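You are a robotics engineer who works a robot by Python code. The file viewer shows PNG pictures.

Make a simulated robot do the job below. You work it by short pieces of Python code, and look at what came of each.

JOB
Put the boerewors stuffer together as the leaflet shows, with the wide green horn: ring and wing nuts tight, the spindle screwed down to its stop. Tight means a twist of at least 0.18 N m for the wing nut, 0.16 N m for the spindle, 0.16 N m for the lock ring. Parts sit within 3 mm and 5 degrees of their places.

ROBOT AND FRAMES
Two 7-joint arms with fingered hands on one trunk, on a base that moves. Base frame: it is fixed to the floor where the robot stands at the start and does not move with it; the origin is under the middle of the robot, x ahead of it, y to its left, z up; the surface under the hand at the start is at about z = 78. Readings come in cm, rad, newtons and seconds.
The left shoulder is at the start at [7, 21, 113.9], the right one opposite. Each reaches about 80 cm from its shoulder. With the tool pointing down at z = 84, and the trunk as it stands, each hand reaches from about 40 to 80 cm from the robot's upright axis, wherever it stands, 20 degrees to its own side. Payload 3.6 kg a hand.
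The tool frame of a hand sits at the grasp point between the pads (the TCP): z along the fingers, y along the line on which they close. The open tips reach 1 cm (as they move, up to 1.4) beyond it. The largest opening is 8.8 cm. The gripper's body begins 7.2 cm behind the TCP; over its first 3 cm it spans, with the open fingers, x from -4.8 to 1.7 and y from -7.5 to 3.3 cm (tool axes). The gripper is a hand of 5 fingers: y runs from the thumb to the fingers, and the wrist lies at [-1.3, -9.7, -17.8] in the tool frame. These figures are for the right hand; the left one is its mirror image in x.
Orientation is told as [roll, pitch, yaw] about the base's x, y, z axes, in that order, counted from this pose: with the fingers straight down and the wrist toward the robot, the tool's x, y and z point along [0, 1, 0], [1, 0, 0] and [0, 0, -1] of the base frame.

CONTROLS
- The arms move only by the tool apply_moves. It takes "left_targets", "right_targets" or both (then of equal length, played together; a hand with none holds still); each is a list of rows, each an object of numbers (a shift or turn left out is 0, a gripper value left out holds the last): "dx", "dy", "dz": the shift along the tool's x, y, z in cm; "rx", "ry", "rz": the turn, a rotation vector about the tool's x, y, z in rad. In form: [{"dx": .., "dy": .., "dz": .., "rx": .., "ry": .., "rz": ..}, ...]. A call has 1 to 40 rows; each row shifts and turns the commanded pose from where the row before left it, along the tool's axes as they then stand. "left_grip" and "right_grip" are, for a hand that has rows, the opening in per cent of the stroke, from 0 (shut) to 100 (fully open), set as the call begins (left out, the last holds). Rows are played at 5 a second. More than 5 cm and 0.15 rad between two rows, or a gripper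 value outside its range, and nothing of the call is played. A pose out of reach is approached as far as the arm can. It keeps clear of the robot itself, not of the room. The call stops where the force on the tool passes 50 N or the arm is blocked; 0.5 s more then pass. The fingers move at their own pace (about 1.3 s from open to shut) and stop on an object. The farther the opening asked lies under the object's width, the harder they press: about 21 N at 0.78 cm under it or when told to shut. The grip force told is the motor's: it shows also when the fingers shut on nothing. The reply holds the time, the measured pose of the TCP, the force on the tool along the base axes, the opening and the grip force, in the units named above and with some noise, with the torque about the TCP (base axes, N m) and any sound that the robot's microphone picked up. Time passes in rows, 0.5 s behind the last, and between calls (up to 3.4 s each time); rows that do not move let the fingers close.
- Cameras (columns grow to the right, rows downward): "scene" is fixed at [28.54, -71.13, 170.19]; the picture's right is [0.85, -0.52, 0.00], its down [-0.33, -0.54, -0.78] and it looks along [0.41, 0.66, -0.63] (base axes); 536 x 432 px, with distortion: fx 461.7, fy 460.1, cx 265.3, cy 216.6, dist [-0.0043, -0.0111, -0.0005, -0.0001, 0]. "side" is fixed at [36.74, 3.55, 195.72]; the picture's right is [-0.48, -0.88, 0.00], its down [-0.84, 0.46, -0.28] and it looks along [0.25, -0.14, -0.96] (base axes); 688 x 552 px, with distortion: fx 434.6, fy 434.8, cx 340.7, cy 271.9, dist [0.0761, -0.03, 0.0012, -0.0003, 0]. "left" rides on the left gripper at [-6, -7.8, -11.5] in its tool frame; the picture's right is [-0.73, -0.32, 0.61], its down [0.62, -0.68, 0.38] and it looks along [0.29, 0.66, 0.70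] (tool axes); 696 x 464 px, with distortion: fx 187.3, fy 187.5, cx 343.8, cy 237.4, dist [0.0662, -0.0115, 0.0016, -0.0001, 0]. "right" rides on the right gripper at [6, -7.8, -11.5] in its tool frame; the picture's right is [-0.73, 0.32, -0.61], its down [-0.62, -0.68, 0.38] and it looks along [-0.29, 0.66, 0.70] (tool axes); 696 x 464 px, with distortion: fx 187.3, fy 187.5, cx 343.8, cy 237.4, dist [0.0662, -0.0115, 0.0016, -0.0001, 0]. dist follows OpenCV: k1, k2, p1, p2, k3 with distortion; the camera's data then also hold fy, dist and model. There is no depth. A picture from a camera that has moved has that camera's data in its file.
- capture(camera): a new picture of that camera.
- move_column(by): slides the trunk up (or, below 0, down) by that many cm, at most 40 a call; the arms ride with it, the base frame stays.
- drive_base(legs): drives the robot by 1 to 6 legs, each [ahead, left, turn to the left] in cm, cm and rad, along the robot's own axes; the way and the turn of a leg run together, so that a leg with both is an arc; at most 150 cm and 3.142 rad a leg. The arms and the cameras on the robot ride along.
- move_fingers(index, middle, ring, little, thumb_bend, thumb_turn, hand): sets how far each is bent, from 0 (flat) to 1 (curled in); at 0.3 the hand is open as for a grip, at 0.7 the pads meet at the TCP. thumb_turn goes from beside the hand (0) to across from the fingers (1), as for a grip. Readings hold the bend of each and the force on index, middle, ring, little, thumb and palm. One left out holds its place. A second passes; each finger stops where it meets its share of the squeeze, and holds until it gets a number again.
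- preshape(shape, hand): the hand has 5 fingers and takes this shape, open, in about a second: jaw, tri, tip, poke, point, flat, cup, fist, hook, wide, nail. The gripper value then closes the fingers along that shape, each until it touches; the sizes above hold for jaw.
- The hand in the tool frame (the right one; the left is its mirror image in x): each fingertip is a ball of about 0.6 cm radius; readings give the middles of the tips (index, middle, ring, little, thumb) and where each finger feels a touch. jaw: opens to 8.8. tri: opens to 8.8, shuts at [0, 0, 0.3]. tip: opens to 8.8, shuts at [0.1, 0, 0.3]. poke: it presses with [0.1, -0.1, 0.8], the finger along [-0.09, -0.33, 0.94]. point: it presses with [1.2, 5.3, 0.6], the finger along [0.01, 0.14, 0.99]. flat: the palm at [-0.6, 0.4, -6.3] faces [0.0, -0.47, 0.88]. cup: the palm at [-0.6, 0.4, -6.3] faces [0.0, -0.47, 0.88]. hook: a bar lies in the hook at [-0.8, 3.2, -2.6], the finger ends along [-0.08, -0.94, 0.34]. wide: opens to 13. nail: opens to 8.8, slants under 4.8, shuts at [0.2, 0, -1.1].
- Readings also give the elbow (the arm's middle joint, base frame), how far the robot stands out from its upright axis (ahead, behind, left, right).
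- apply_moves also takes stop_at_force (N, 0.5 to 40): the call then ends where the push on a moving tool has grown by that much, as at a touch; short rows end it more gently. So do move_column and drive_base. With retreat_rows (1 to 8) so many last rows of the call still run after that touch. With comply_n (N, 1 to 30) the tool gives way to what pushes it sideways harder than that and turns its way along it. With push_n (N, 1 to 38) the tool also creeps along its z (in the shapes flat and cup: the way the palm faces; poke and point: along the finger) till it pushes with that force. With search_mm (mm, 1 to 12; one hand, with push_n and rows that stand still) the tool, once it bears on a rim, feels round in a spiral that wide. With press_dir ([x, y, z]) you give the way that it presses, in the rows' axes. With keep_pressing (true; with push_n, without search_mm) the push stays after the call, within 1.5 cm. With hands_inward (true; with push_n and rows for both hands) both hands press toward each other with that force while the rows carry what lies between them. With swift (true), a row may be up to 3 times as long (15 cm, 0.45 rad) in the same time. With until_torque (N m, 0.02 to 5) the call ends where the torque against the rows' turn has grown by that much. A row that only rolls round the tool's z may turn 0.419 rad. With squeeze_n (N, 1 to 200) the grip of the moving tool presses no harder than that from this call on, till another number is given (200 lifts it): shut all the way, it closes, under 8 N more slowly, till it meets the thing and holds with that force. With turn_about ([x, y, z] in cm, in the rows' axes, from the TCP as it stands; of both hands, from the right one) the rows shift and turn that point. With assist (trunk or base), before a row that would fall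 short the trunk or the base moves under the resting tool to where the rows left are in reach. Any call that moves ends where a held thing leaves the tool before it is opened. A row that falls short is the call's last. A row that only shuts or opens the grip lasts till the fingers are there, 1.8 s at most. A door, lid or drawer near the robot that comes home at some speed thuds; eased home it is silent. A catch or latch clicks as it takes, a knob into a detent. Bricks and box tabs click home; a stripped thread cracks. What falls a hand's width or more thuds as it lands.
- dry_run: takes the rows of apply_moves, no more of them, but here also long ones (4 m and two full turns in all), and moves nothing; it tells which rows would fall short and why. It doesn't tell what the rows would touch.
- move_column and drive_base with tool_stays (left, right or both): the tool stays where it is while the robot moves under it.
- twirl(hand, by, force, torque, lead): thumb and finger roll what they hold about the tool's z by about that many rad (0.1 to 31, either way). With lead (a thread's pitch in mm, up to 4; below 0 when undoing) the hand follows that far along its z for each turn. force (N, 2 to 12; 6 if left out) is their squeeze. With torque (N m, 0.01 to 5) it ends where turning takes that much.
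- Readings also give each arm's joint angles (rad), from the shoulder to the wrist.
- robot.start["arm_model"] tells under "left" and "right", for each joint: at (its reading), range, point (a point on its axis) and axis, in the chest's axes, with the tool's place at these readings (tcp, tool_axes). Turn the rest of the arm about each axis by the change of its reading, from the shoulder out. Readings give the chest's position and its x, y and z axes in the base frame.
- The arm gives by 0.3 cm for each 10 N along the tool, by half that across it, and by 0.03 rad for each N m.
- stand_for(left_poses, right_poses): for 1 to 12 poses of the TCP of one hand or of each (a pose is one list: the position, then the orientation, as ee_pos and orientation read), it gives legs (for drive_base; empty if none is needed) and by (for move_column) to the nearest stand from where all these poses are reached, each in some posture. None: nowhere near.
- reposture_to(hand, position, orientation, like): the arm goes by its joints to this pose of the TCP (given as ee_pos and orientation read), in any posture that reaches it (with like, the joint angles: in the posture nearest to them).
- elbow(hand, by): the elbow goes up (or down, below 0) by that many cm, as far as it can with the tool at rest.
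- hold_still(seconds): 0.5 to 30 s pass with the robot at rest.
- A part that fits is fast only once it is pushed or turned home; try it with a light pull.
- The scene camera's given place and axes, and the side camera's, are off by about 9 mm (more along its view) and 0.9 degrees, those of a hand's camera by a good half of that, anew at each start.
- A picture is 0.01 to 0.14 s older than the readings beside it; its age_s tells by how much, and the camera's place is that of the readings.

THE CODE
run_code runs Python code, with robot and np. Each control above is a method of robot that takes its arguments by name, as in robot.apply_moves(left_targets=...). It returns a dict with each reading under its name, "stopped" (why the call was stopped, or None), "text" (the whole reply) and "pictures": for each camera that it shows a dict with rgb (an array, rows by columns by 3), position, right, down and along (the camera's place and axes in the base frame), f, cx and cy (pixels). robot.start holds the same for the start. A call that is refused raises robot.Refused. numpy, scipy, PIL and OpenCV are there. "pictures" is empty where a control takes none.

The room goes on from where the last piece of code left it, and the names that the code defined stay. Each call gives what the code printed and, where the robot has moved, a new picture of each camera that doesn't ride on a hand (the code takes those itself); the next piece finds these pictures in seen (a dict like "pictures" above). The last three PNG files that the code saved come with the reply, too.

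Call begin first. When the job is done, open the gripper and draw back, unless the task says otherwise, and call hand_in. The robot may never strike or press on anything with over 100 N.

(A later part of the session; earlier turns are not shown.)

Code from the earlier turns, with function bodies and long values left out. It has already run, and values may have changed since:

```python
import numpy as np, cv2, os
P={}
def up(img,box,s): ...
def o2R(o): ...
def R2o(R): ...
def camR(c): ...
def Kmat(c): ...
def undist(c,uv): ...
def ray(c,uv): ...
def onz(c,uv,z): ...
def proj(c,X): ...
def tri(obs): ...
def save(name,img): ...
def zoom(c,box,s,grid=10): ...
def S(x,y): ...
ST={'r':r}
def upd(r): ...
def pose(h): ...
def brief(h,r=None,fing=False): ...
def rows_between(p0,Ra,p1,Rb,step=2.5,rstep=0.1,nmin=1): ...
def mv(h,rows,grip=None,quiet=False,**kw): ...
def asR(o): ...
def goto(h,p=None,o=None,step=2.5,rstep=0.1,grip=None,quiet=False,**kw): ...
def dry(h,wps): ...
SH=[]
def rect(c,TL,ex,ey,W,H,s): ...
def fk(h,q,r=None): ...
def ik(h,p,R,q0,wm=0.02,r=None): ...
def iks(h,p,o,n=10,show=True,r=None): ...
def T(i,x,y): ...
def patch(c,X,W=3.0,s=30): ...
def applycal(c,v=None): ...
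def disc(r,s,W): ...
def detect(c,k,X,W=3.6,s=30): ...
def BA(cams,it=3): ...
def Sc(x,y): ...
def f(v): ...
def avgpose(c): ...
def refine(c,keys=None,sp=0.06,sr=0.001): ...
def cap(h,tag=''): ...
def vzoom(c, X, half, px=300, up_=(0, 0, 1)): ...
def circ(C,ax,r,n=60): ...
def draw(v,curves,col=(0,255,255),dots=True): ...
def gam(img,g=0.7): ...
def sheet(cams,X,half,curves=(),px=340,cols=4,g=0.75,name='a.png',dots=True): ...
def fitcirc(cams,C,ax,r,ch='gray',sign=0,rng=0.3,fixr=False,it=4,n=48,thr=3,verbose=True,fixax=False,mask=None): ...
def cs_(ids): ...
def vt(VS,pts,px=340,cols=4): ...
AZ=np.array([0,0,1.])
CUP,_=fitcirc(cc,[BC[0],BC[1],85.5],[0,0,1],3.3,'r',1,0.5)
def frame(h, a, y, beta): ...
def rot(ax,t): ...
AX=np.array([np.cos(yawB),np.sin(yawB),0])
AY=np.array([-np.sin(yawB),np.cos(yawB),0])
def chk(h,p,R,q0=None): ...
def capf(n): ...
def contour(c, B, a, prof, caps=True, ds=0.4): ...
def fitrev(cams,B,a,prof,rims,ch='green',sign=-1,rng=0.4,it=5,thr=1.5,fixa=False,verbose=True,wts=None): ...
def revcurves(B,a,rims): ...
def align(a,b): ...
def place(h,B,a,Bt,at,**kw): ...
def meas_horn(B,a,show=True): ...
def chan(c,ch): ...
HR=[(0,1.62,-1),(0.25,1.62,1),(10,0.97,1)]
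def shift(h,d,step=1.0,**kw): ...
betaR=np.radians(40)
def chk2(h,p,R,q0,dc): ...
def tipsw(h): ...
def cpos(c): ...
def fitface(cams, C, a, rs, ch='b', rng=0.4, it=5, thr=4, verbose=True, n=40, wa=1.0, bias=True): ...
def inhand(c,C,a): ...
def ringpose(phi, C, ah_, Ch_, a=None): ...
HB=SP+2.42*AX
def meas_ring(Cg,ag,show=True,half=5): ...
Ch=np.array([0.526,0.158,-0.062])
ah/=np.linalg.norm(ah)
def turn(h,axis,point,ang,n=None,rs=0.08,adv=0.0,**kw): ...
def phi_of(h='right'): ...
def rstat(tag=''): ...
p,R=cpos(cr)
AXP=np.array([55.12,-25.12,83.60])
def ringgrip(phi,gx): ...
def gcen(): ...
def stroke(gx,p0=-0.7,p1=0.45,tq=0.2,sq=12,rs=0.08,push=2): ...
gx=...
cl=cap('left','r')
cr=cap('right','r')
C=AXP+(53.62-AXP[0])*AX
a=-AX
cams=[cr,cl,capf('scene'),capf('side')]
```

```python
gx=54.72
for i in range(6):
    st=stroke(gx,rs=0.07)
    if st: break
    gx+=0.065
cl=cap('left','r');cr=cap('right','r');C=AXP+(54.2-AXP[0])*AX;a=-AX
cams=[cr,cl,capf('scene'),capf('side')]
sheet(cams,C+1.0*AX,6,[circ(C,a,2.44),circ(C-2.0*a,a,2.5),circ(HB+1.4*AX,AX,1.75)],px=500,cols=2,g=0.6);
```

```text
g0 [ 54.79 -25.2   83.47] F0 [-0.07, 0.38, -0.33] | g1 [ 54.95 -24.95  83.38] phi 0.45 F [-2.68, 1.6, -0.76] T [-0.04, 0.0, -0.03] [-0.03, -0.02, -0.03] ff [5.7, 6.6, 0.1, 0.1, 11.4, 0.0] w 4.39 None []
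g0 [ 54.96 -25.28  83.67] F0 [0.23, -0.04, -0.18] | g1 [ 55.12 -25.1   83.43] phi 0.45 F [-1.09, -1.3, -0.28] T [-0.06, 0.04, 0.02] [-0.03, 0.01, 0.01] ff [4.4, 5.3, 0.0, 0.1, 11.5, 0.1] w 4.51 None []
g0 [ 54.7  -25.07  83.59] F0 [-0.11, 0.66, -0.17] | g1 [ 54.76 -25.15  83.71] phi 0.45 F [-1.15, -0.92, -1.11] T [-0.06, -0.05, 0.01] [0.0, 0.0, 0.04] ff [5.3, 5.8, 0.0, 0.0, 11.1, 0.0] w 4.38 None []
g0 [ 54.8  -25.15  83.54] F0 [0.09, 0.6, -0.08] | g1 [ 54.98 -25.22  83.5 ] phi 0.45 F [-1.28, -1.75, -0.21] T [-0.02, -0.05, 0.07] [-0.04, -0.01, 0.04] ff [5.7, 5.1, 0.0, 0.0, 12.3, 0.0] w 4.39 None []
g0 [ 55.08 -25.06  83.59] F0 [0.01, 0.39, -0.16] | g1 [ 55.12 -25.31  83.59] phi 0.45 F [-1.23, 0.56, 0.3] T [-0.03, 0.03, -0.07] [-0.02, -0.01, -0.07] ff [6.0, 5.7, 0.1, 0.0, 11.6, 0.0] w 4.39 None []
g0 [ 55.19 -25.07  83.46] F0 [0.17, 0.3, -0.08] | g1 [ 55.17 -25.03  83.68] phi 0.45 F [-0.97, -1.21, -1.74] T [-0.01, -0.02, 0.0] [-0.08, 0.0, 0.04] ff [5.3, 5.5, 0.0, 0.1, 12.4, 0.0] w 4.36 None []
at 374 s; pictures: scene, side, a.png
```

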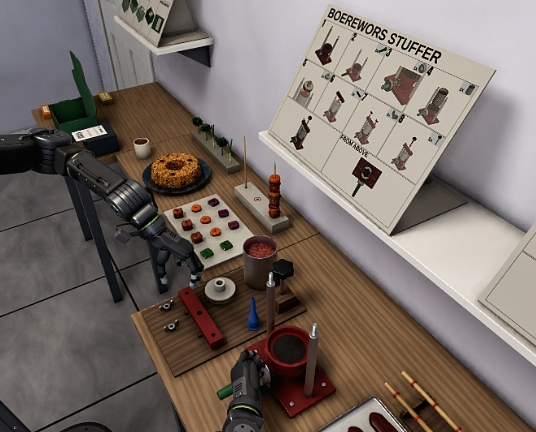

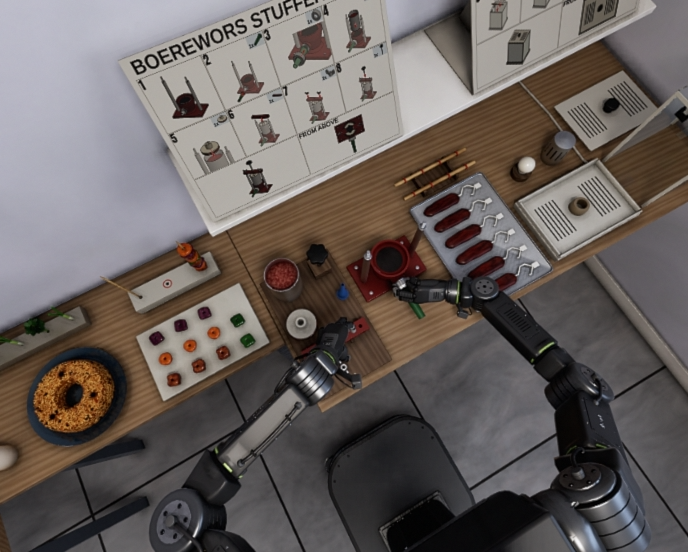

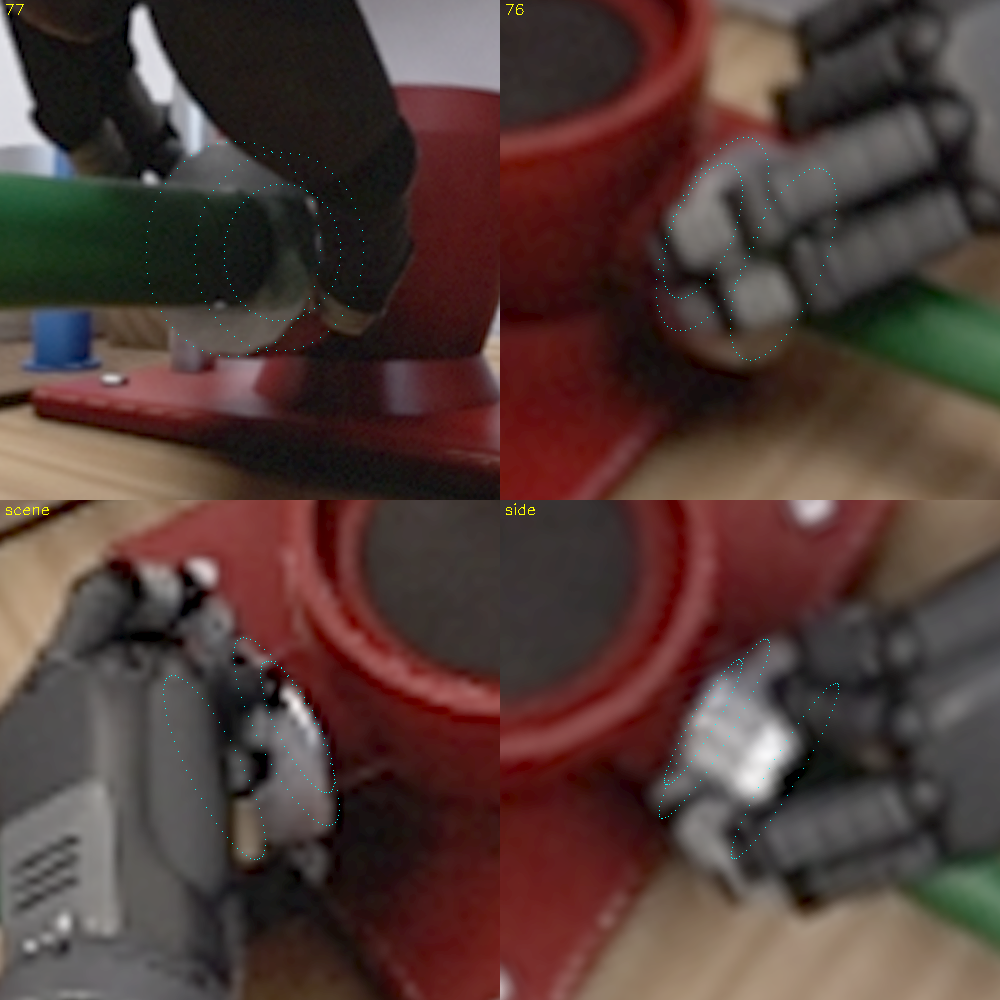

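```python
gx=55.1
for i in range(6):
    st=stroke(gx,rs=0.05,sq=15)
    if st: break
    gx=min(gx+0.05,55.35)
print(ST['r']['text'])
```

```text
g0 [ 55.06 -25.24  83.59] F0 [0.18, -0.03, -0.22] | g1 [ 55.16 -25.19  83.4 ] phi 0.44 F [-2.2, 0.76, -0.1] T [-0.09, -0.01, 0.06] [-0.14, 0.01, 0.05] ff [7.7, 6.9, 0.0, 0.0, 15.2, 0.0] w 4.27 None []
g0 [ 55.17 -25.11  83.48] F0 [0.43, -0.08, 0.12] | g1 [ 55.27 -25.06  83.47] phi -0.46 F [-1.49, 1.4, 0.04] T [-0.17, -0.03, 0.0] [-0.15, 0.0, 0.05] ff [8.8, 9.3, 0.0, 0.0, 13.5, 0.1] w 4.18 stopped in row 6 (right hand): the torque grew by the amount asked; the commanded pose is now the measured one []
clock: 394.9
left_ee_pos: [47.14, -3.93, 96.89]
left_orientation: [-0.301, 0.004, -0.602]
left_force: [-0.1, -1.2, 0.6]
left_mean force: [0.04, 0.18, 0.0]
left_wrist_torque: [-0.03, -0.02, -0.01]
left_grip_width: 4.7
left_grasp_force: 0.0
left_shape: tri
left_bend: [0.48, 0.48, 0.95, 0.96, 0.49, 1.0]
left_finger forces: [0.0, 0.0, 0.1, 0.0, 0.0, 0.0]
left_fingertips: [[-0.64, 2.96, 0.36], [0.64, 2.97, 0.41], [2.14, -0.54, -4.61], [3.03, -0.69, -5.15], [0.03, -3.06, 0.29]]
left_joint angles: [1.122, 0.538, -1.445, 1.866, 0.908, -0.916, 0.892]
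left_elbow: [32.25, 34.37, 114.55]
right_ee_pos: [55.04, -24.98, 83.64]
right_orientation: [-0.875, 0.463, 1.588]
right_force: [-1.2, 1.2, -0.3]
right_mean force: [-1.49, 1.4, 0.04]
right_wrist_torque: [-0.15, 0.0, 0.05]
right_grip_width: 4.18
right_grasp_force: 14.8
right_shape: tri
right_bend: [0.5, 0.5, 1.0, 1.0, 0.55, 1.0]
right_finger forces: [8.8, 9.3, 0.0, 0.0, 13.5, 0.1]
right_fingertips: [[0.8, 2.83, 0.27], [-0.69, 2.81, 0.37], [-2.15, -0.39, -5.46], [-3.06, -0.5, -5.89], [0.04, -2.89, 0.15]]
right_touch: [[0.69, 2.48, 0.33], [-0.62, 2.58, 0.32], -, -, [-0.03, -2.51, 0.24]]
right_joint angles: [0.546, 0.906, -1.059, 1.651, 0.696, -0.545, -1.223]
right_elbow: [19.23, -43.5, 108.97]
trunk travel left (down, up): [-80.0, 14.0]
robot x, y, heading: [-0.57, 0.1, 0.003]
stands out: [56.7, 26.7, 40.4, 51.2]
chest position: [0.26, 0.05, 126.35]
chest axes: [[1.0, 0.0, -0.0028], [0.0, 1.0, 0.0005], [0.0028, -0.0005, 1.0]]
at 395 s; pictures: scene, side
```

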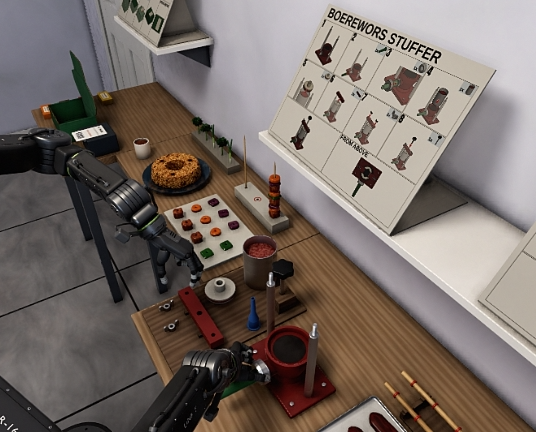

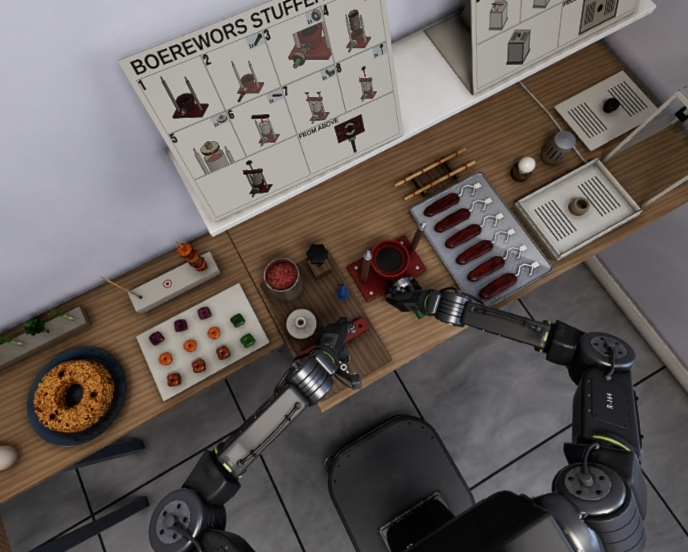

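```python
def mtorque(h,axis,point,n=4):
    Ts=[];Fs=[]
    for i in range(n):
        r=upd(robot.hold_still(seconds=0.5));Ts.append(r[h+'_wrist_torque']);Fs.append(r[h+'_mean force'])
    T=np.mean(Ts,0);F=np.mean(Fs,0);p=pose(h)[0]
    Ta=T+np.cross((p-np.array(point))/100,F)
    return -Ta@np.array(axis),F,T
mv('right',[{},{}],grip=0,squeeze_n=20,quiet=True)
for i in range(10):
    r=turn('right',AX,AXP,0.06,rs=0.03,quiet=True);T0=r['right_wrist_torque']
    t,F,T=mtorque('right',AX,AXP,3)
    print('phi %.3f'%phi_of(),'tq %.3f'%t,T0,F,ST['r']['right_finger forces'],ST['r']['right_touch'],r['stopped'],[l for l in r['text'].split('\n') if 'sound' in l])
    if t>0.25: break
```

```text
phi -0.404 tq 0.258 [-0.23, -0.01, 0.06] [-1.74   1.197 -0.423] [11.3, 10.5, 0.0, 0.1, 17.1, 0.0] [[0.6, 2.48, 0.24], [-0.71, 2.5, 0.3], None, None, [0.01, -2.47, 0.17]] None []
at 398 s; pictures: scene, side
```

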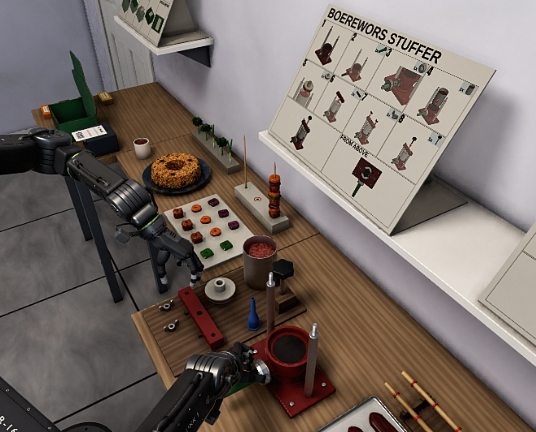

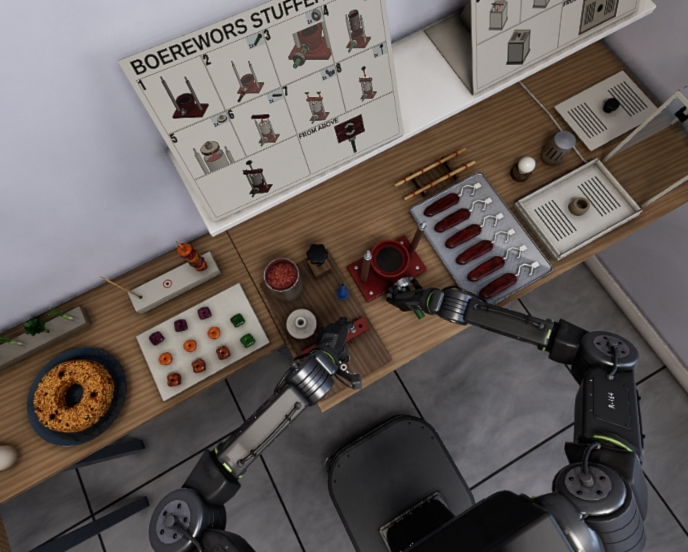

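```python
r=turn('right',AX,AXP,0.03,rs=0.03,quiet=True)
t,F,T=mtorque('right',AX,AXP,4);print('phi %.3f'%phi_of(),'tq %.3f'%t,F)
mv('right',[{},{}],grip=70)
shift('right',[-3,0,3],step=1.0);shift('right',[-1,-2,6])
goto('right',[46,-34,95],[0.0,-0.2,0.5])
cr=cap('right','r');cl=cap('left','r');refine(cl);refine(cr)
cams=[cr,cl,capf('scene'),capf('side')]
Bh,ahn=fitrev(cams,HB,-AX,[(1.0,1.28),(2.4,1.28),(10,0.97)],HR[2:],rng=0.4)
C=AXP+(54.45-AXP[0])*AX;a=-AX
sheet(cams,C-2.0*AX,8,[circ(C,a,2.44),circ(C-2.0*a,a,2.5),circ(HB-10*AX,AX,0.97)],px=550,cols=2,g=0.6);
```

```text
phi -0.375 tq 0.277 [-2.125  1.347 -1.035]
t402.1 right p[55.07, -24.9, 83.73] o[-0.874, 0.369, 1.582] F[-0.84, 0.43, -1.45] T[0.01, 0.02, 0.03] w6.24 g0.0 ff[0.1, 0.0, 0.1, 0.1, 0.0, 0.1] stop=None | right joints allow a turn about the tool's z of: [2.094, -2.443]
t403.6 right p[51.95, -25.03, 86.78] o[-0.874, 0.369, 1.582] F[-0.3, -1.0, -0.4] T[0.01, -0.02, 0.03] w6.24 g0.1 ff[0.1, 0.0, 0.0, 0.0, 0.1, 0.0] stop=None | right joints allow a turn about the tool's z of: [1.92, -2.269]
t405.6 right p[50.99, -27.01, 92.7] o[-0.874, 0.369, 1.582] F[-0.4, -0.5, 0.7] T[-0.01, 0.03, 0.03] w6.24 g0.0 ff[0.0, 0.1, 0.0, 0.0, 0.0, 0.0] stop=None | right joints allow a turn about the tool's z of: [1.92, -2.269]
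t409.3 right p[46.0, -34.17, 95.03] o[-0.002, -0.201, 0.506] F[0.6, -0.6, -0.2] T[-0.02, -0.02, -0.01] w6.24 g0.1 ff[0.0, 0.0, 0.1, 0.0, 0.1, 0.0] stop=None | right joints allow a turn about the tool's z of: [0.0, 0.0]
B [ 55.029 -25.142  83.739] a [-0.999 -0.007 -0.033] n [62, 63, 12, 63] med 0.20 bias [-0.628 -1.013 -1.19  -0.493]
at 410 s; pictures: scene, side, a.png
```

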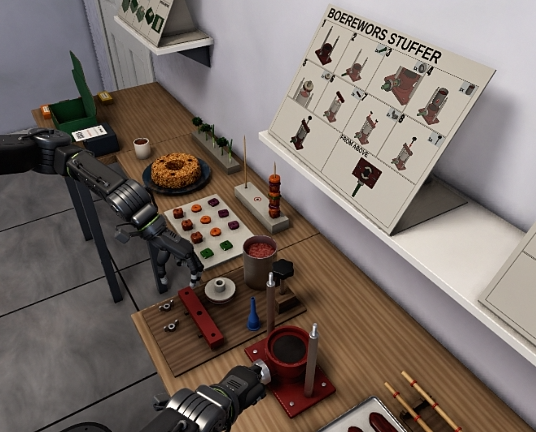

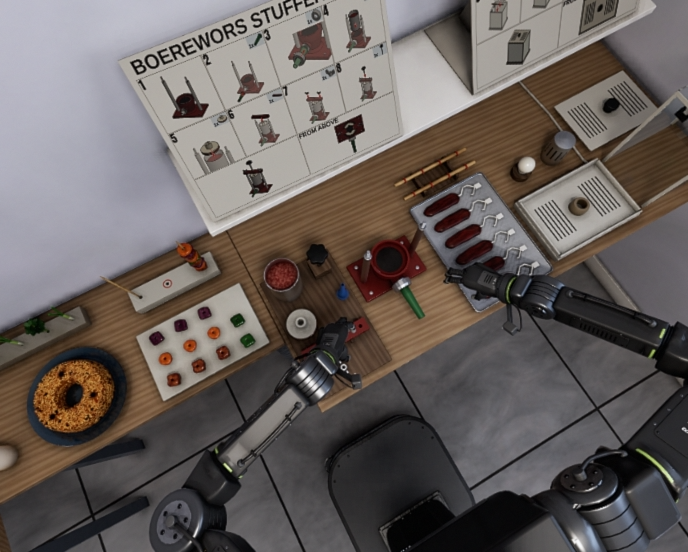

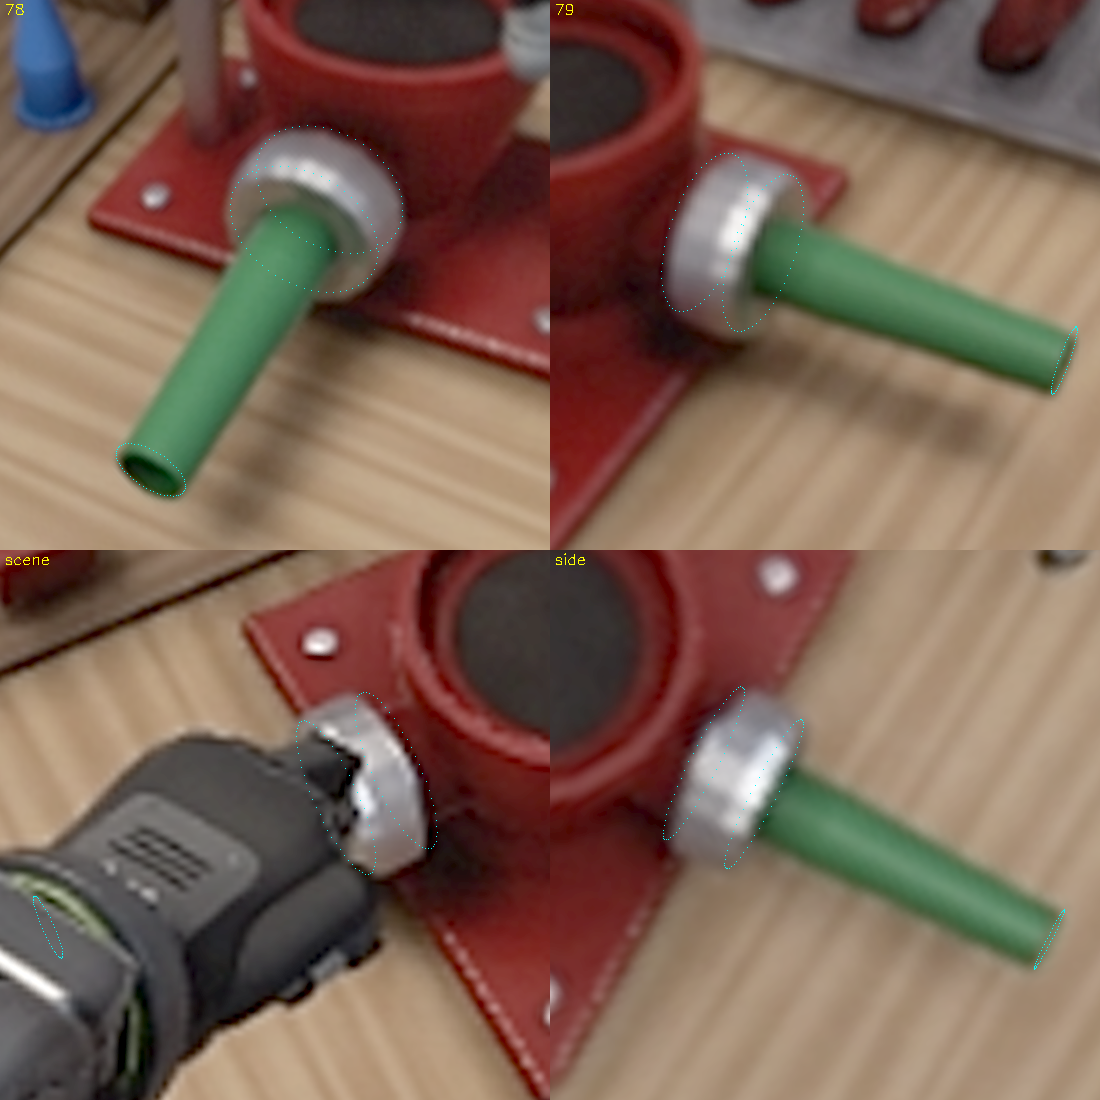

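```python
bc=cs_([4,7,10,11,12,13,14,18,19,23,'side','scene'])
BT,rb=fitcirc(bc,[70.5,2,90.5],[0,0,1],4.3,'b',-1,0.7)
print('cup rim');cc=cs_([11,12,13,14,15,16,21,22,23,'side','scene'])
CO,rco=fitcirc(cc,[62.28,-25.03,87.5],[0,0,1],5.4,'red',-1,0.4)
CI,rci=fitcirc(cc,[62.28,-25.03,87.7],[0,0,1],4.75,'r',1,0.35)
sheet(bc,BT-[0,0,4],9,[circ(BT,AZ,rb),circ([BT[0],BT[1],78.78],AZ,rb)])
sheet(cs_([4,5,7,11,12,13,14,15,18,19,23,'scene']),[70.7,-8.3,87],8,name='b.png')
sheet(cc,CUP,7,[circ(CUP,AZ,3.55),circ(CI,AZ,rci),circ(CO,AZ,rco)],name='c.png');
```

```text
C [70.992  2.022 90.765] r 4.534 n 370 med 0.28
cup rim
C [ 62.289 -25.038  87.654] r 5.213 n 364 med 0.26
C [ 62.26  -25.044  87.714] r 4.630 n 467 med 0.27
at 410 s; pictures: a.png, b.png, c.png
```

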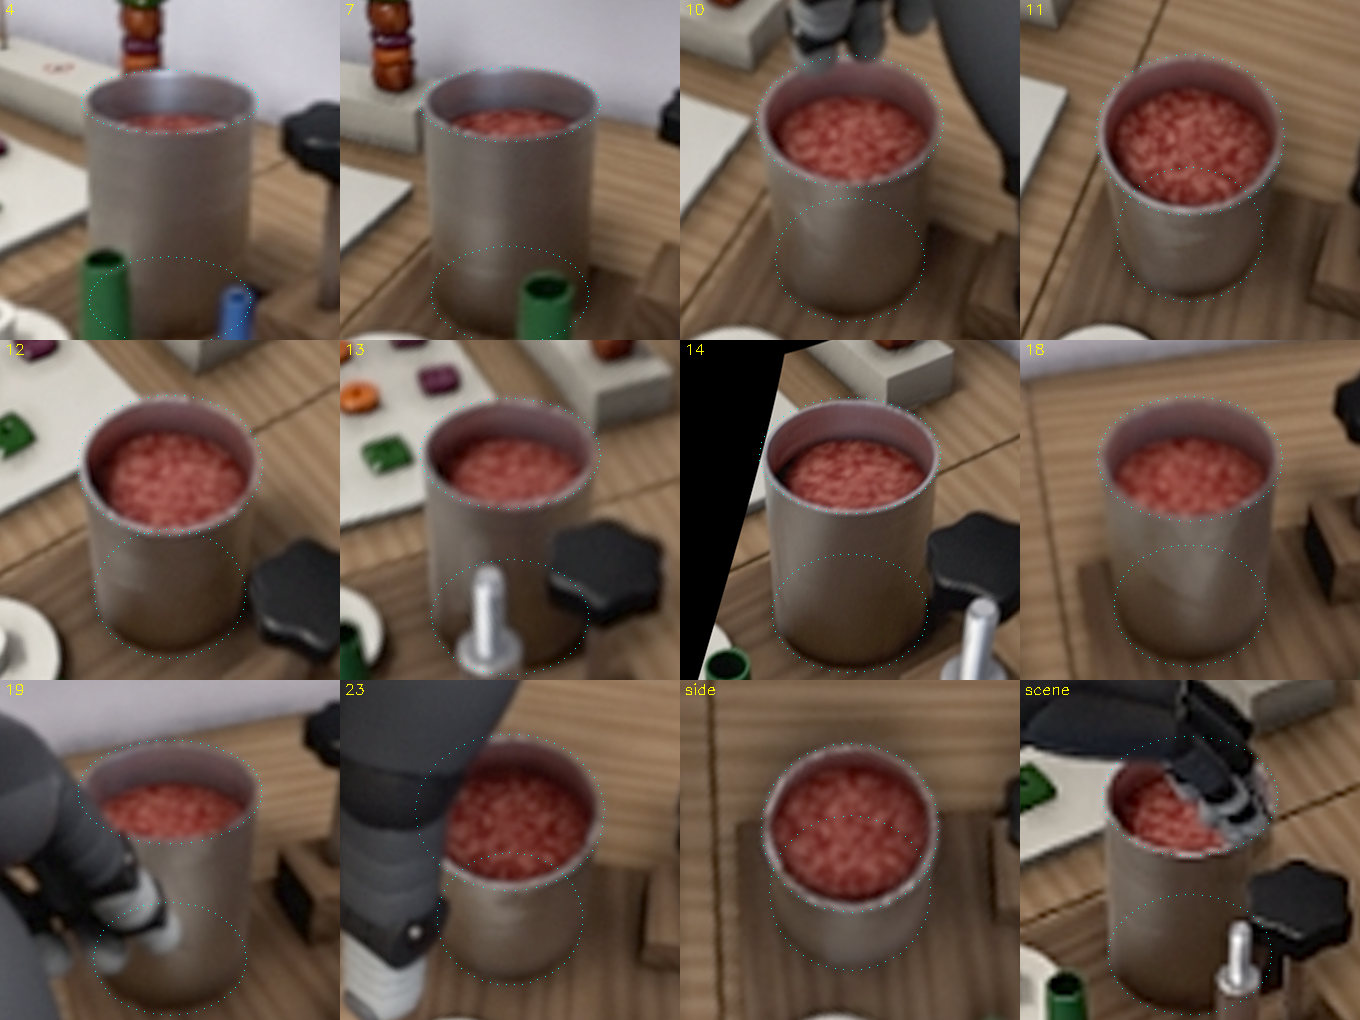

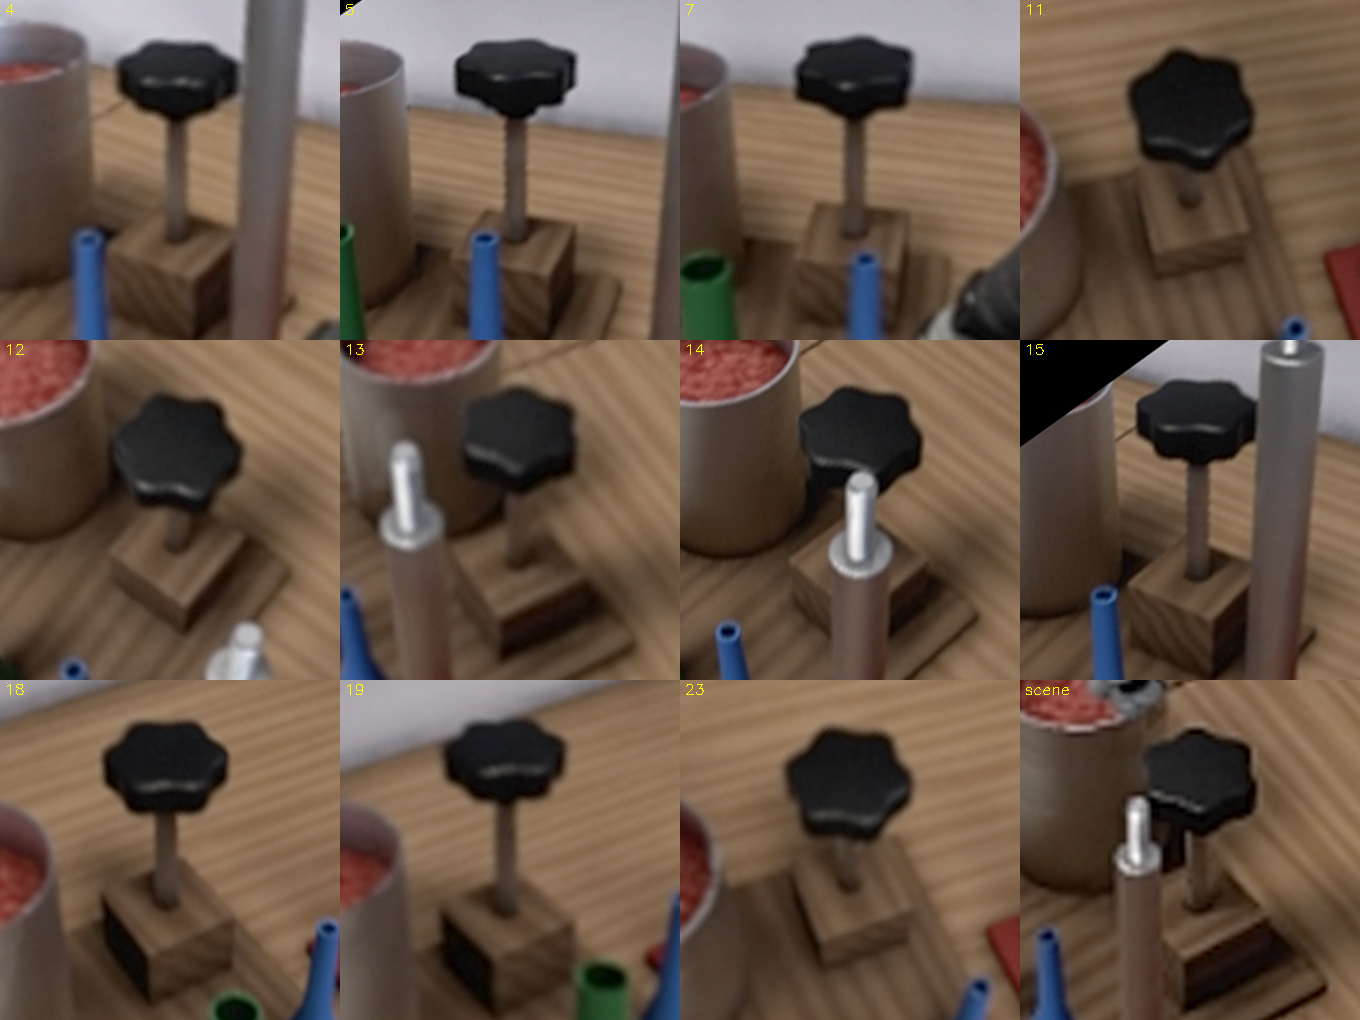

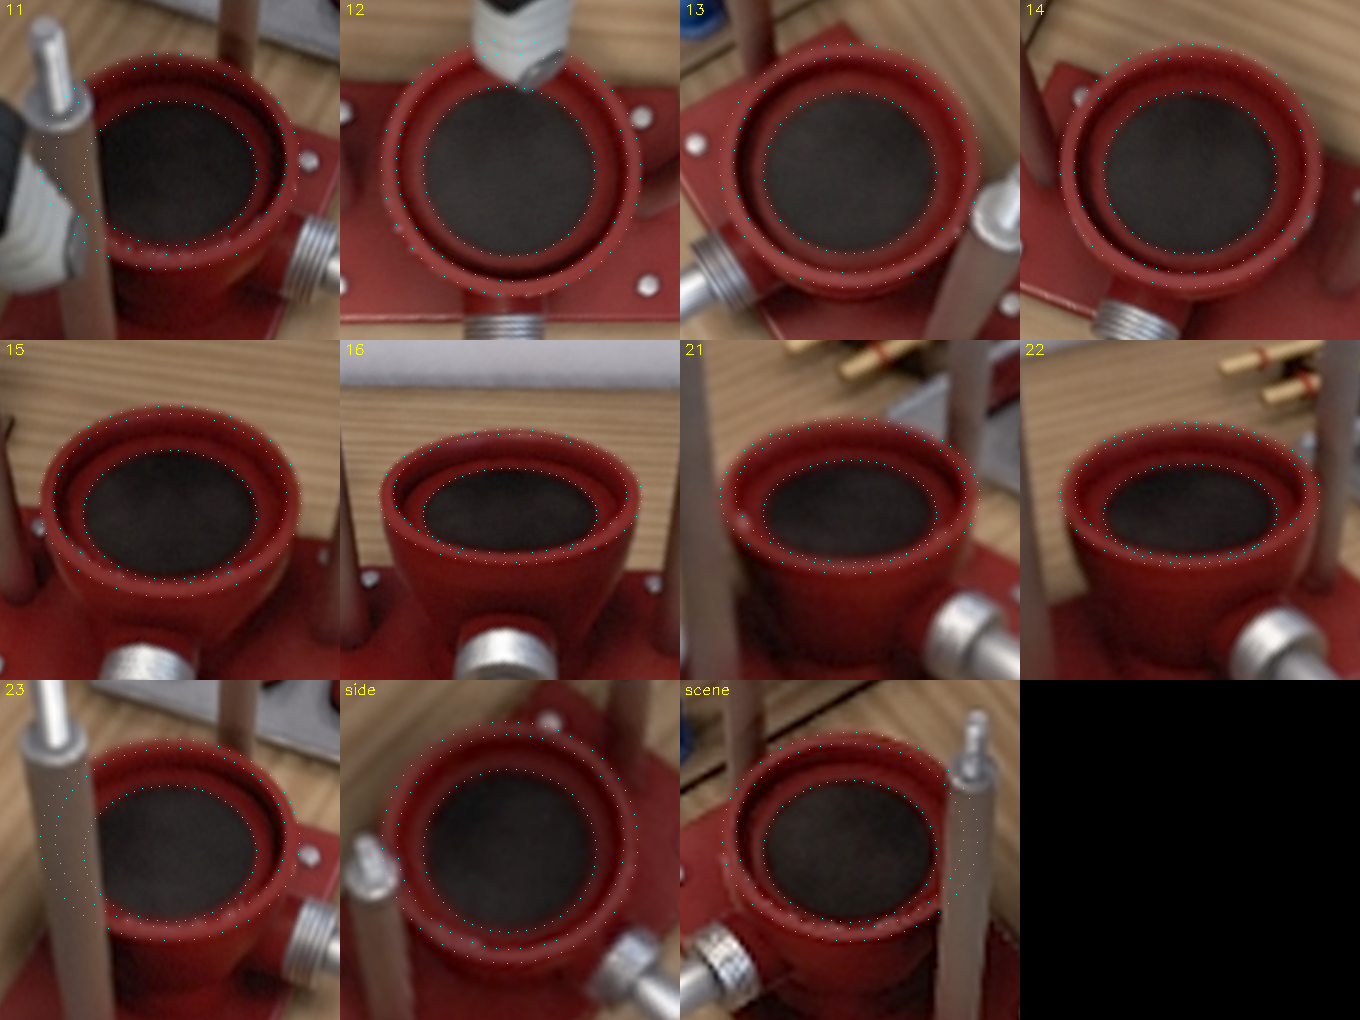

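```python
goto('left',[47,22,114],[-0.3,0,-0.4])
goto('right',[46,-26,114],[0.0,0,0.3])
upd(robot.move_column(by=-12)); brief('right',fing=True);brief('left')
upd(robot.preshape(shape='wide',hand='right'));brief('right',fing=True)
print('shelf corner',tri([(SH[10],(505,93)),(SH[9],(1285-696,1017-928)),(P['side'],(212,236))]),tri([(SH[10],(489,108)),(SH[9],(1263-696,1032-928))]))
Rb=o2R([0,0,0.25]);BAR=np.array([70.99,2.02,90.77])
pB=BAR+[0,0,-1.3]-Rb@np.array([-0.55,0,0])
print(pB)
dry('right',[([55,-8,104],Rb),(pB+[0,0,6],Rb),(pB,Rb),(pB+[0,0,6],Rb),([60,0,103],Rb),([50,-10,103],Rb),([50,-24.5,103],[0,0,0]),([62.3,-24.5,102],[0,0,0]),([62.3,-24.5,97],[0,0,0])])
```

```text
t413.4 left p[46.88, 22.0, 113.95] o[-0.301, -0.007, -0.397] F[-0.2, 0.2, 0.1] T[0.02, 0.0, 0.02] w4.7 g0.1 ff[0.0, 0.0, 0.0, 0.0, 0.0, 0.0] stop=None | left joints allow a turn about the tool's z of: [1.222, -1.92]
t416.4 right p[46.01, -26.0, 113.8] o[0.003, 0.001, 0.298] F[0.1, 1.0, -0.6] T[0.02, 0.0, 0.0] w6.24 g0.1 ff[0.0, 0.0, 0.1, 0.1, 0.1, 0.0] stop=None | right joints allow a turn about the tool's z of: [0.175, -1.745]
t418.4 right p[46.01, -25.86, 101.92] o[0.003, 0.001, 0.298] F[0.1, -0.2, 0.0] T[0.0, -0.05, 0.02] w6.24 g0.1 ff[0.0, 0.0, 0.0, 0.0, 0.1, 0.0] stop=None
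   tips[[0.7, 3.65, 0.38], [-0.8, 3.68, 0.43], [-2.08, -0.52, -4.71], [-3.05, -0.65, -5.1], [-0.04, -3.77, 0.26]] bend[0.42, 0.42, 0.95, 0.96, 0.42, 0.99] q[0.923, 1.241, -0.639, 2.225, 1.248, -1.391, 0.567] elbow[17.71, -49.35, 109.65]
t418.4 left p[46.99, 22.04, 101.93] o[-0.301, -0.005, -0.397] F[0.5, 0.4, -0.8] T[0.01, 0.0, 0.0] w4.7 g0.0 ff[0.1, 0.0, 0.0, 0.1, 0.1, 0.1] stop=None
t419.2 right p[45.88, -26.08, 101.78] o[0.003, 0.001, 0.298] F[-0.5, -0.4, -1.0] T[0.0, 0.0, 0.01] w12.83 g0.0 ff[0.0, 0.0, 0.0, 0.0, 0.1, 0.0] stop=None
   tips[[0.52, 6.91, -1.23], [-0.91, 6.8, -0.95], [-2.31, 6.22, -0.86], [-3.9, 5.78, -2.4], [-0.13, -7.08, -1.16]] bend[0.14, 0.18, 0.21, 0.15, 0.0, 1.0] q[0.92, 1.241, -0.639, 2.225, 1.246, -1.388, 0.567] elbow[17.69, -49.55, 109.3]
shelf corner (array([ 75.515,  10.193, 117.863]), [0.12, 0.19, 0.29]) (array([ 76.443,  10.31 , 116.254]), [0.07, 0.07])
[70.854  2.553 89.47 ]
15 rows: every row is in reach
right fingertips at the last pose, as now bent (base frame): [[69.4, -23.9, 98.4], [69.2, -25.3, 98.1], [68.6, -26.7, 98.0], [68.2, -28.3, 99.5], [55.4, -24.5, 98.3]]
at 419 s; pictures: scene, side
```

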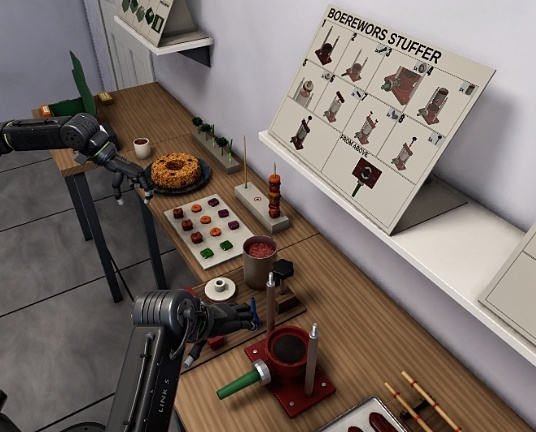

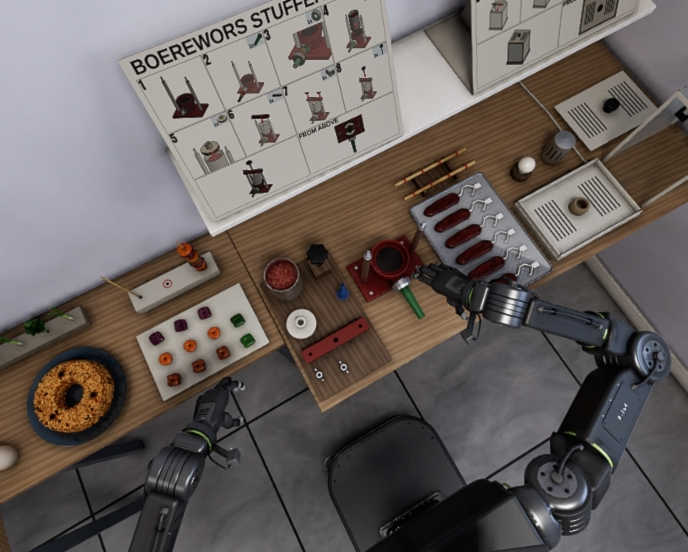

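```python
for g in [66,82]:
    mv('right',[{},{}],grip=g,squeeze_n=200,quiet=True);print(g,ST['r']['right_grip_width'],ST['r']['right_fingertips'])
goto('right',[50,-12,106],Rb)
goto('right',[60,0,102],Rb)
goto('right',pB+[0,0,5],Rb);brief('right',fing=True)
cr=cap('right','b');cl=cap('left','b');print(refine(cr),refine(cl))
fitcirc([cr,cl,capf('scene')],BAR,AZ,4.45,'b',-1,0.4)
print(tipsw('right'))
sheet([cr,cl,capf('scene'),capf('side')],BAR+[0,0,1],10,[circ(BAR,AZ,4.42)]+[circ(t,AZ,0.6,16) for t in tipsw('right')],px=550,cols=2,g=0.6);
```

```text
66 8.06 [[0.55, 4.85, 0.33], [-0.9, 4.95, 0.24], [-2.29, 4.83, 0.05], [-3.6, 4.74, -1.51], [0.03, -4.8, 0.2]]
82 10.54 [[0.41, 5.78, -0.27], [-0.81, 5.95, -0.18], [-2.27, 5.93, -0.54], [-3.61, 5.45, -2.01], [0.05, -5.94, -0.43]]
t424.0 right p[50.1, -11.98, 106.22] o[-0.002, 0.003, 0.251] F[-0.6, -0.3, 0.0] T[-0.01, 0.01, 0.05] w10.47 g0.2 ff[0.0, 0.1, 0.1, 0.1, 0.0, 0.0] stop=None | right joints allow a turn about the tool's z of: [1.571, -1.745]
t425.9 right p[60.14, 0.17, 101.74] o[-0.002, 0.003, 0.251] F[-0.2, 0.2, 1.1] T[0.02, 0.02, 0.0] w10.47 g0.0 ff[0.0, 0.0, 0.0, 0.0, 0.0, 0.1] stop=None | right joints allow a turn about the tool's z of: [1.222, -1.571]
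t428.4 right p[70.8, 2.49, 94.82] o[0.003, -0.003, 0.252] F[0.3, -0.8, 0.2] T[0.03, 0.0, 0.0] w10.47 g0.0 ff[0.0, 0.1, 0.1, 0.0, 0.1, 0.0] stop=None | right joints allow a turn about the tool's z of: [0.524, -0.524]
t428.4 right p[70.8, 2.49, 94.82] o[0.003, -0.003, 0.252] F[0.3, -0.8, 0.2] T[0.03, 0.0, 0.0] w10.47 g0.0 ff[0.0, 0.1, 0.1, 0.0, 0.1, 0.0] stop=None | right joints allow a turn about the tool's z of: [0.524, -0.524]
   tips[[0.41, 5.78, -0.27], [-0.81, 5.95, -0.18], [-2.27, 5.93, -0.54], [-3.61, 5.45, -2.01], [0.05, -5.94, -0.43]] bend[0.24, 0.24, 0.23, 0.2, 0.0, 1.0] q[1.587, 0.014, -1.669, 0.747, 1.306, -0.949, 0.6] elbow[37.85, -18.63, 114.14]
1 6
C [71.005  1.946 90.731] r 4.487 n 58 med 0.18
[[76.305  4.327 95.119]
 [76.774  3.189 95.025]
 [77.118  1.768 95.381]
 [76.984  0.346 96.846]
 [65.044  1.056 95.242]]
at 429 s; pictures: scene, side, a.png
```

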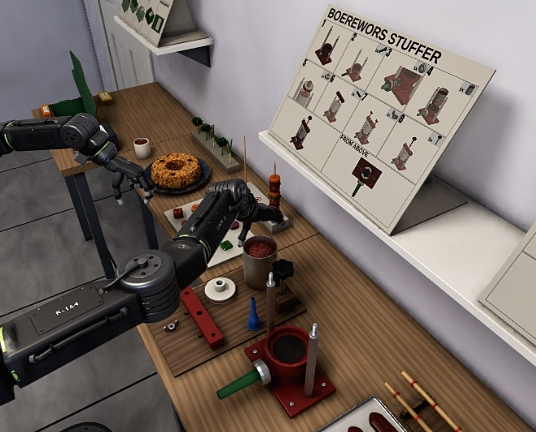

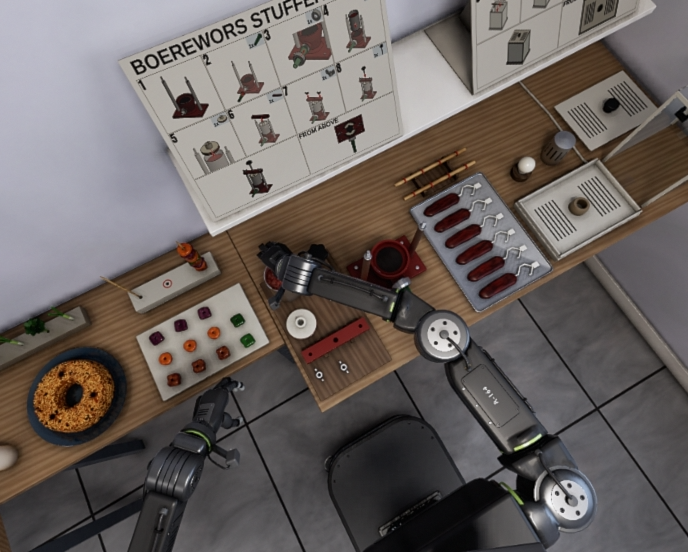

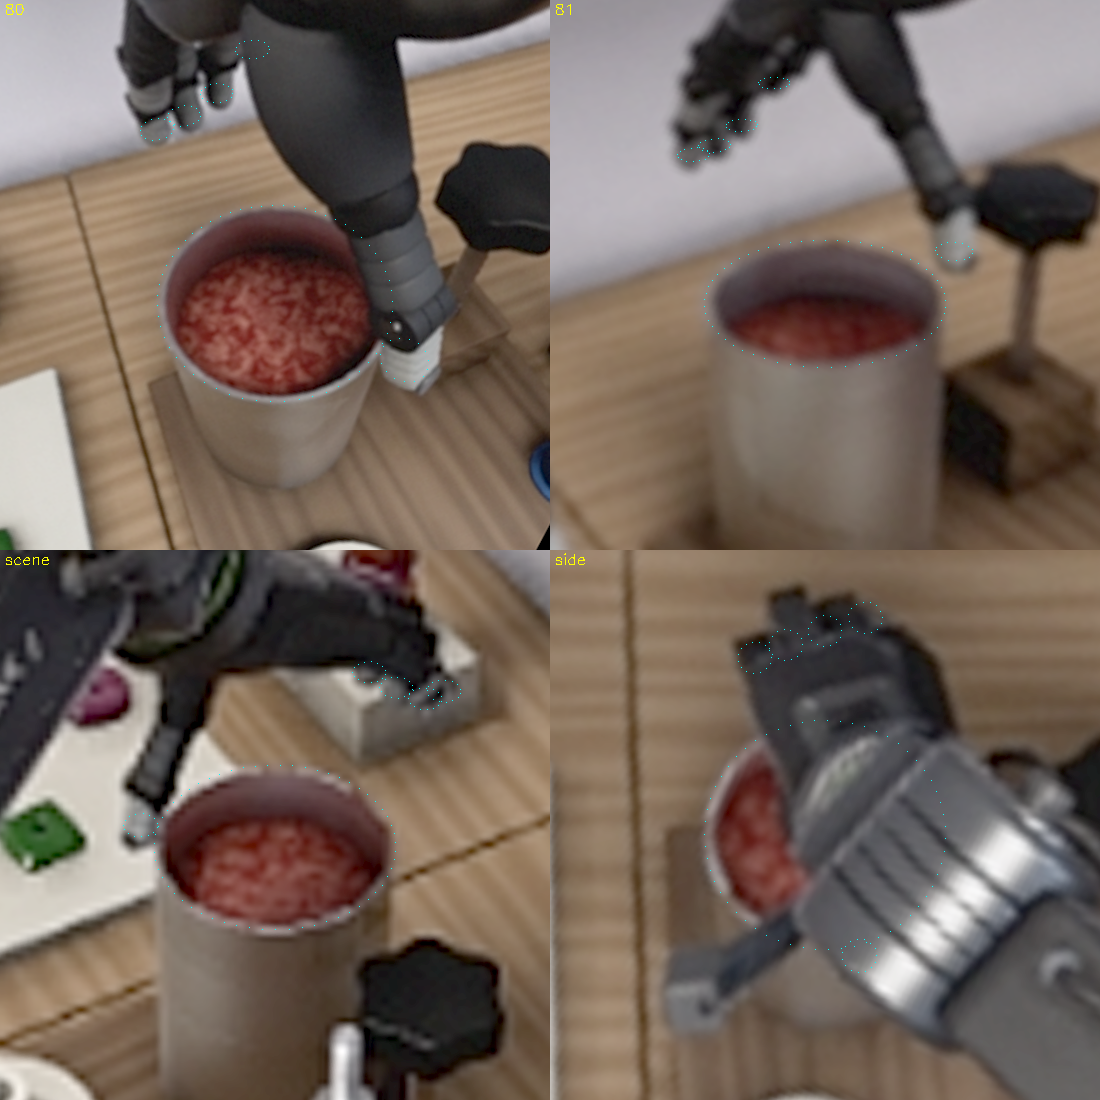

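```python
pB=BAR+[0,0,-1.75]-Rb@np.array([-0.6,0,0])
r=goto('right',pB,Rb,step=0.6,stop_at_force=3)
if not r['stopped']:
    goto('right',pB,Rb)
    mv('right',[{},{},{}],grip=0,squeeze_n=8);brief('right',fing=True);print(ST['r'].get('right_touch'))
    mv('right',[{},{},{}],grip=0,squeeze_n=22);brief('right',fing=True);print(ST['r'].get('right_touch'))
    shift('right',[0,0,1.2],step=0.3);upd(robot.hold_still(seconds=1));brief('right',fing=True);print(ST['r'].get('right_touch'))
cr=cap('right','b');cl=cap('left','b');refine(cl)
BP=[(0,4.4),(12,4.4)]
cams=[cr,cl,capf('scene'),capf('side')]
sheet(cams,BAR+[0,0,-3],10,[circ(BAR+[0,0,1],AZ,4.42),circ(BAR+[0,0,-11],AZ,4.42)],px=550,cols=2,g=0.6);
```

```text
t432.1 right p[70.89, 2.59, 88.93] o[0.003, -0.003, 0.252] F[1.1, -0.1, 0.1] T[0.04, 0.0, 0.01] w10.47 g0.1 ff[0.1, 0.0, 0.0, 0.0, 0.1, 0.0] stop=None | right joints allow a turn about the tool's z of: [0.524, -0.349]
t432.7 right p[70.93, 2.55, 89.08] o[-0.004, 0.004, 0.24] F[-0.4, -0.5, 0.0] T[-0.02, 0.01, -0.01] w10.47 g0.0 ff[0.1, 0.0, 0.1, 0.0, 0.0, 0.0] stop=None | right joints allow a turn about the tool's z of: [0.524, -0.349]
t434.3 right p[70.84, 2.66, 89.15] o[-0.004, 0.004, 0.242] F[1.43, 0.28, 1.32] T[0.03, 0.05, -0.05] w8.89 g8.5 ff[10.3, 1.6, 1.1, 0.0, 13.3, 0.0] stop=None | right joints allow a turn about the tool's z of: [0.524, -0.349]
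t434.3 right p[70.84, 2.66, 89.15] o[-0.004, 0.004, 0.242] F[1.43, 0.28, 1.32] T[0.03, 0.05, -0.05] w8.89 g8.5 ff[10.3, 1.6, 1.1, 0.0, 13.3, 0.0] stop=None | right joints allow a turn about the tool's z of: [0.524, -0.349]
   tips[[0.62, 5.19, 0.18], [-0.83, 4.57, 0.38], [-2.29, 4.3, 0.06], [-3.58, 4.32, -1.31], [0.04, -5.11, 0.04]] bend[0.27, 0.34, 0.37, 0.38, 0.38, 0.97] q[1.504, -0.031, -1.731, 0.663, 1.299, -0.859, 0.607] elbow[37.69, -17.36, 111.18]
[[0.51, 4.05, -1.62], [-0.93, 4.07, 0.29], [-2.02, 3.92, 0.0], None, [0.06, -4.5, -1.54]]
t435.3 right p[70.68, 2.57, 89.43] o[-0.002, 0.01, 0.249] F[0.16, -0.16, 5.72] T[-0.08, 0.46, 0.04] w8.1 g21.3 ff[20.9, 6.1, 4.2, 0.0, 35.1, 0.1] stop=None | right joints allow a turn about the tool's z of: [0.524, -0.349]
t435.3 right p[70.68, 2.57, 89.43] o[-0.002, 0.01, 0.249] F[0.16, -0.16, 5.72] T[-0.08, 0.46, 0.04] w8.1 g21.3 ff[20.9, 6.1, 4.2, 0.0, 35.1, 0.1] stop=None | right joints allow a turn about the tool's z of: [0.524, -0.349]
   tips[[0.52, 5.13, 0.14], [-1.04, 4.63, 0.4], [-2.29, 4.3, 0.06], [-3.6, 5.01, -1.64], [0.09, -5.04, 0.11]] bend[0.29, 0.34, 0.37, 0.28, 0.36, 0.97] q[1.508, -0.03, -1.724, 0.661, 1.309, -0.867, 0.592] elbow[37.29, -17.12, 111.44]
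[[0.5, 4.06, -1.41], [-0.89, 4.18, 0.42], [-2.18, 3.94, 0.02], None, [0.15, -4.4, -1.28]]
t436.7 right p[70.91, 2.58, 89.97] o[-0.004, -0.001, 0.244] F[0.4, -0.6, -7.4] T[0.02, 0.0, 0.02] w8.1 g21.0 ff[21.1, 7.0, 3.9, 0.1, 32.2, 0.1] stop=None | right joints allow a turn about the tool's z of: [0.524, -0.349]
t437.7 right p[70.94, 2.57, 89.98] o[-0.002, -0.001, 0.243] F[0.07, -0.27, -8.42] T[0.04, 0.0, -0.04] w8.08 g21.0 ff[21.3, 7.1, 4.2, 0.1, 32.4, 0.0] stop=None
   tips[[0.46, 4.96, 0.18], [-0.79, 4.67, 0.36], [-2.29, 4.33, 0.19], [-3.6, 5.01, -1.64], [0.03, -5.04, 0.1]] bend[0.29, 0.34, 0.36, 0.29, 0.37, 0.97] q[1.522, -0.012, -1.726, 0.703, 1.29, -0.871, 0.623] elbow[37.66, -17.62, 111.57]
[[0.45, 3.89, -1.25], [-0.85, 4.21, 0.43], [-2.11, 4.03, 0.08], None, [0.18, -4.37, -1.1]]
at 439 s; pictures: scene, side, a.png
```

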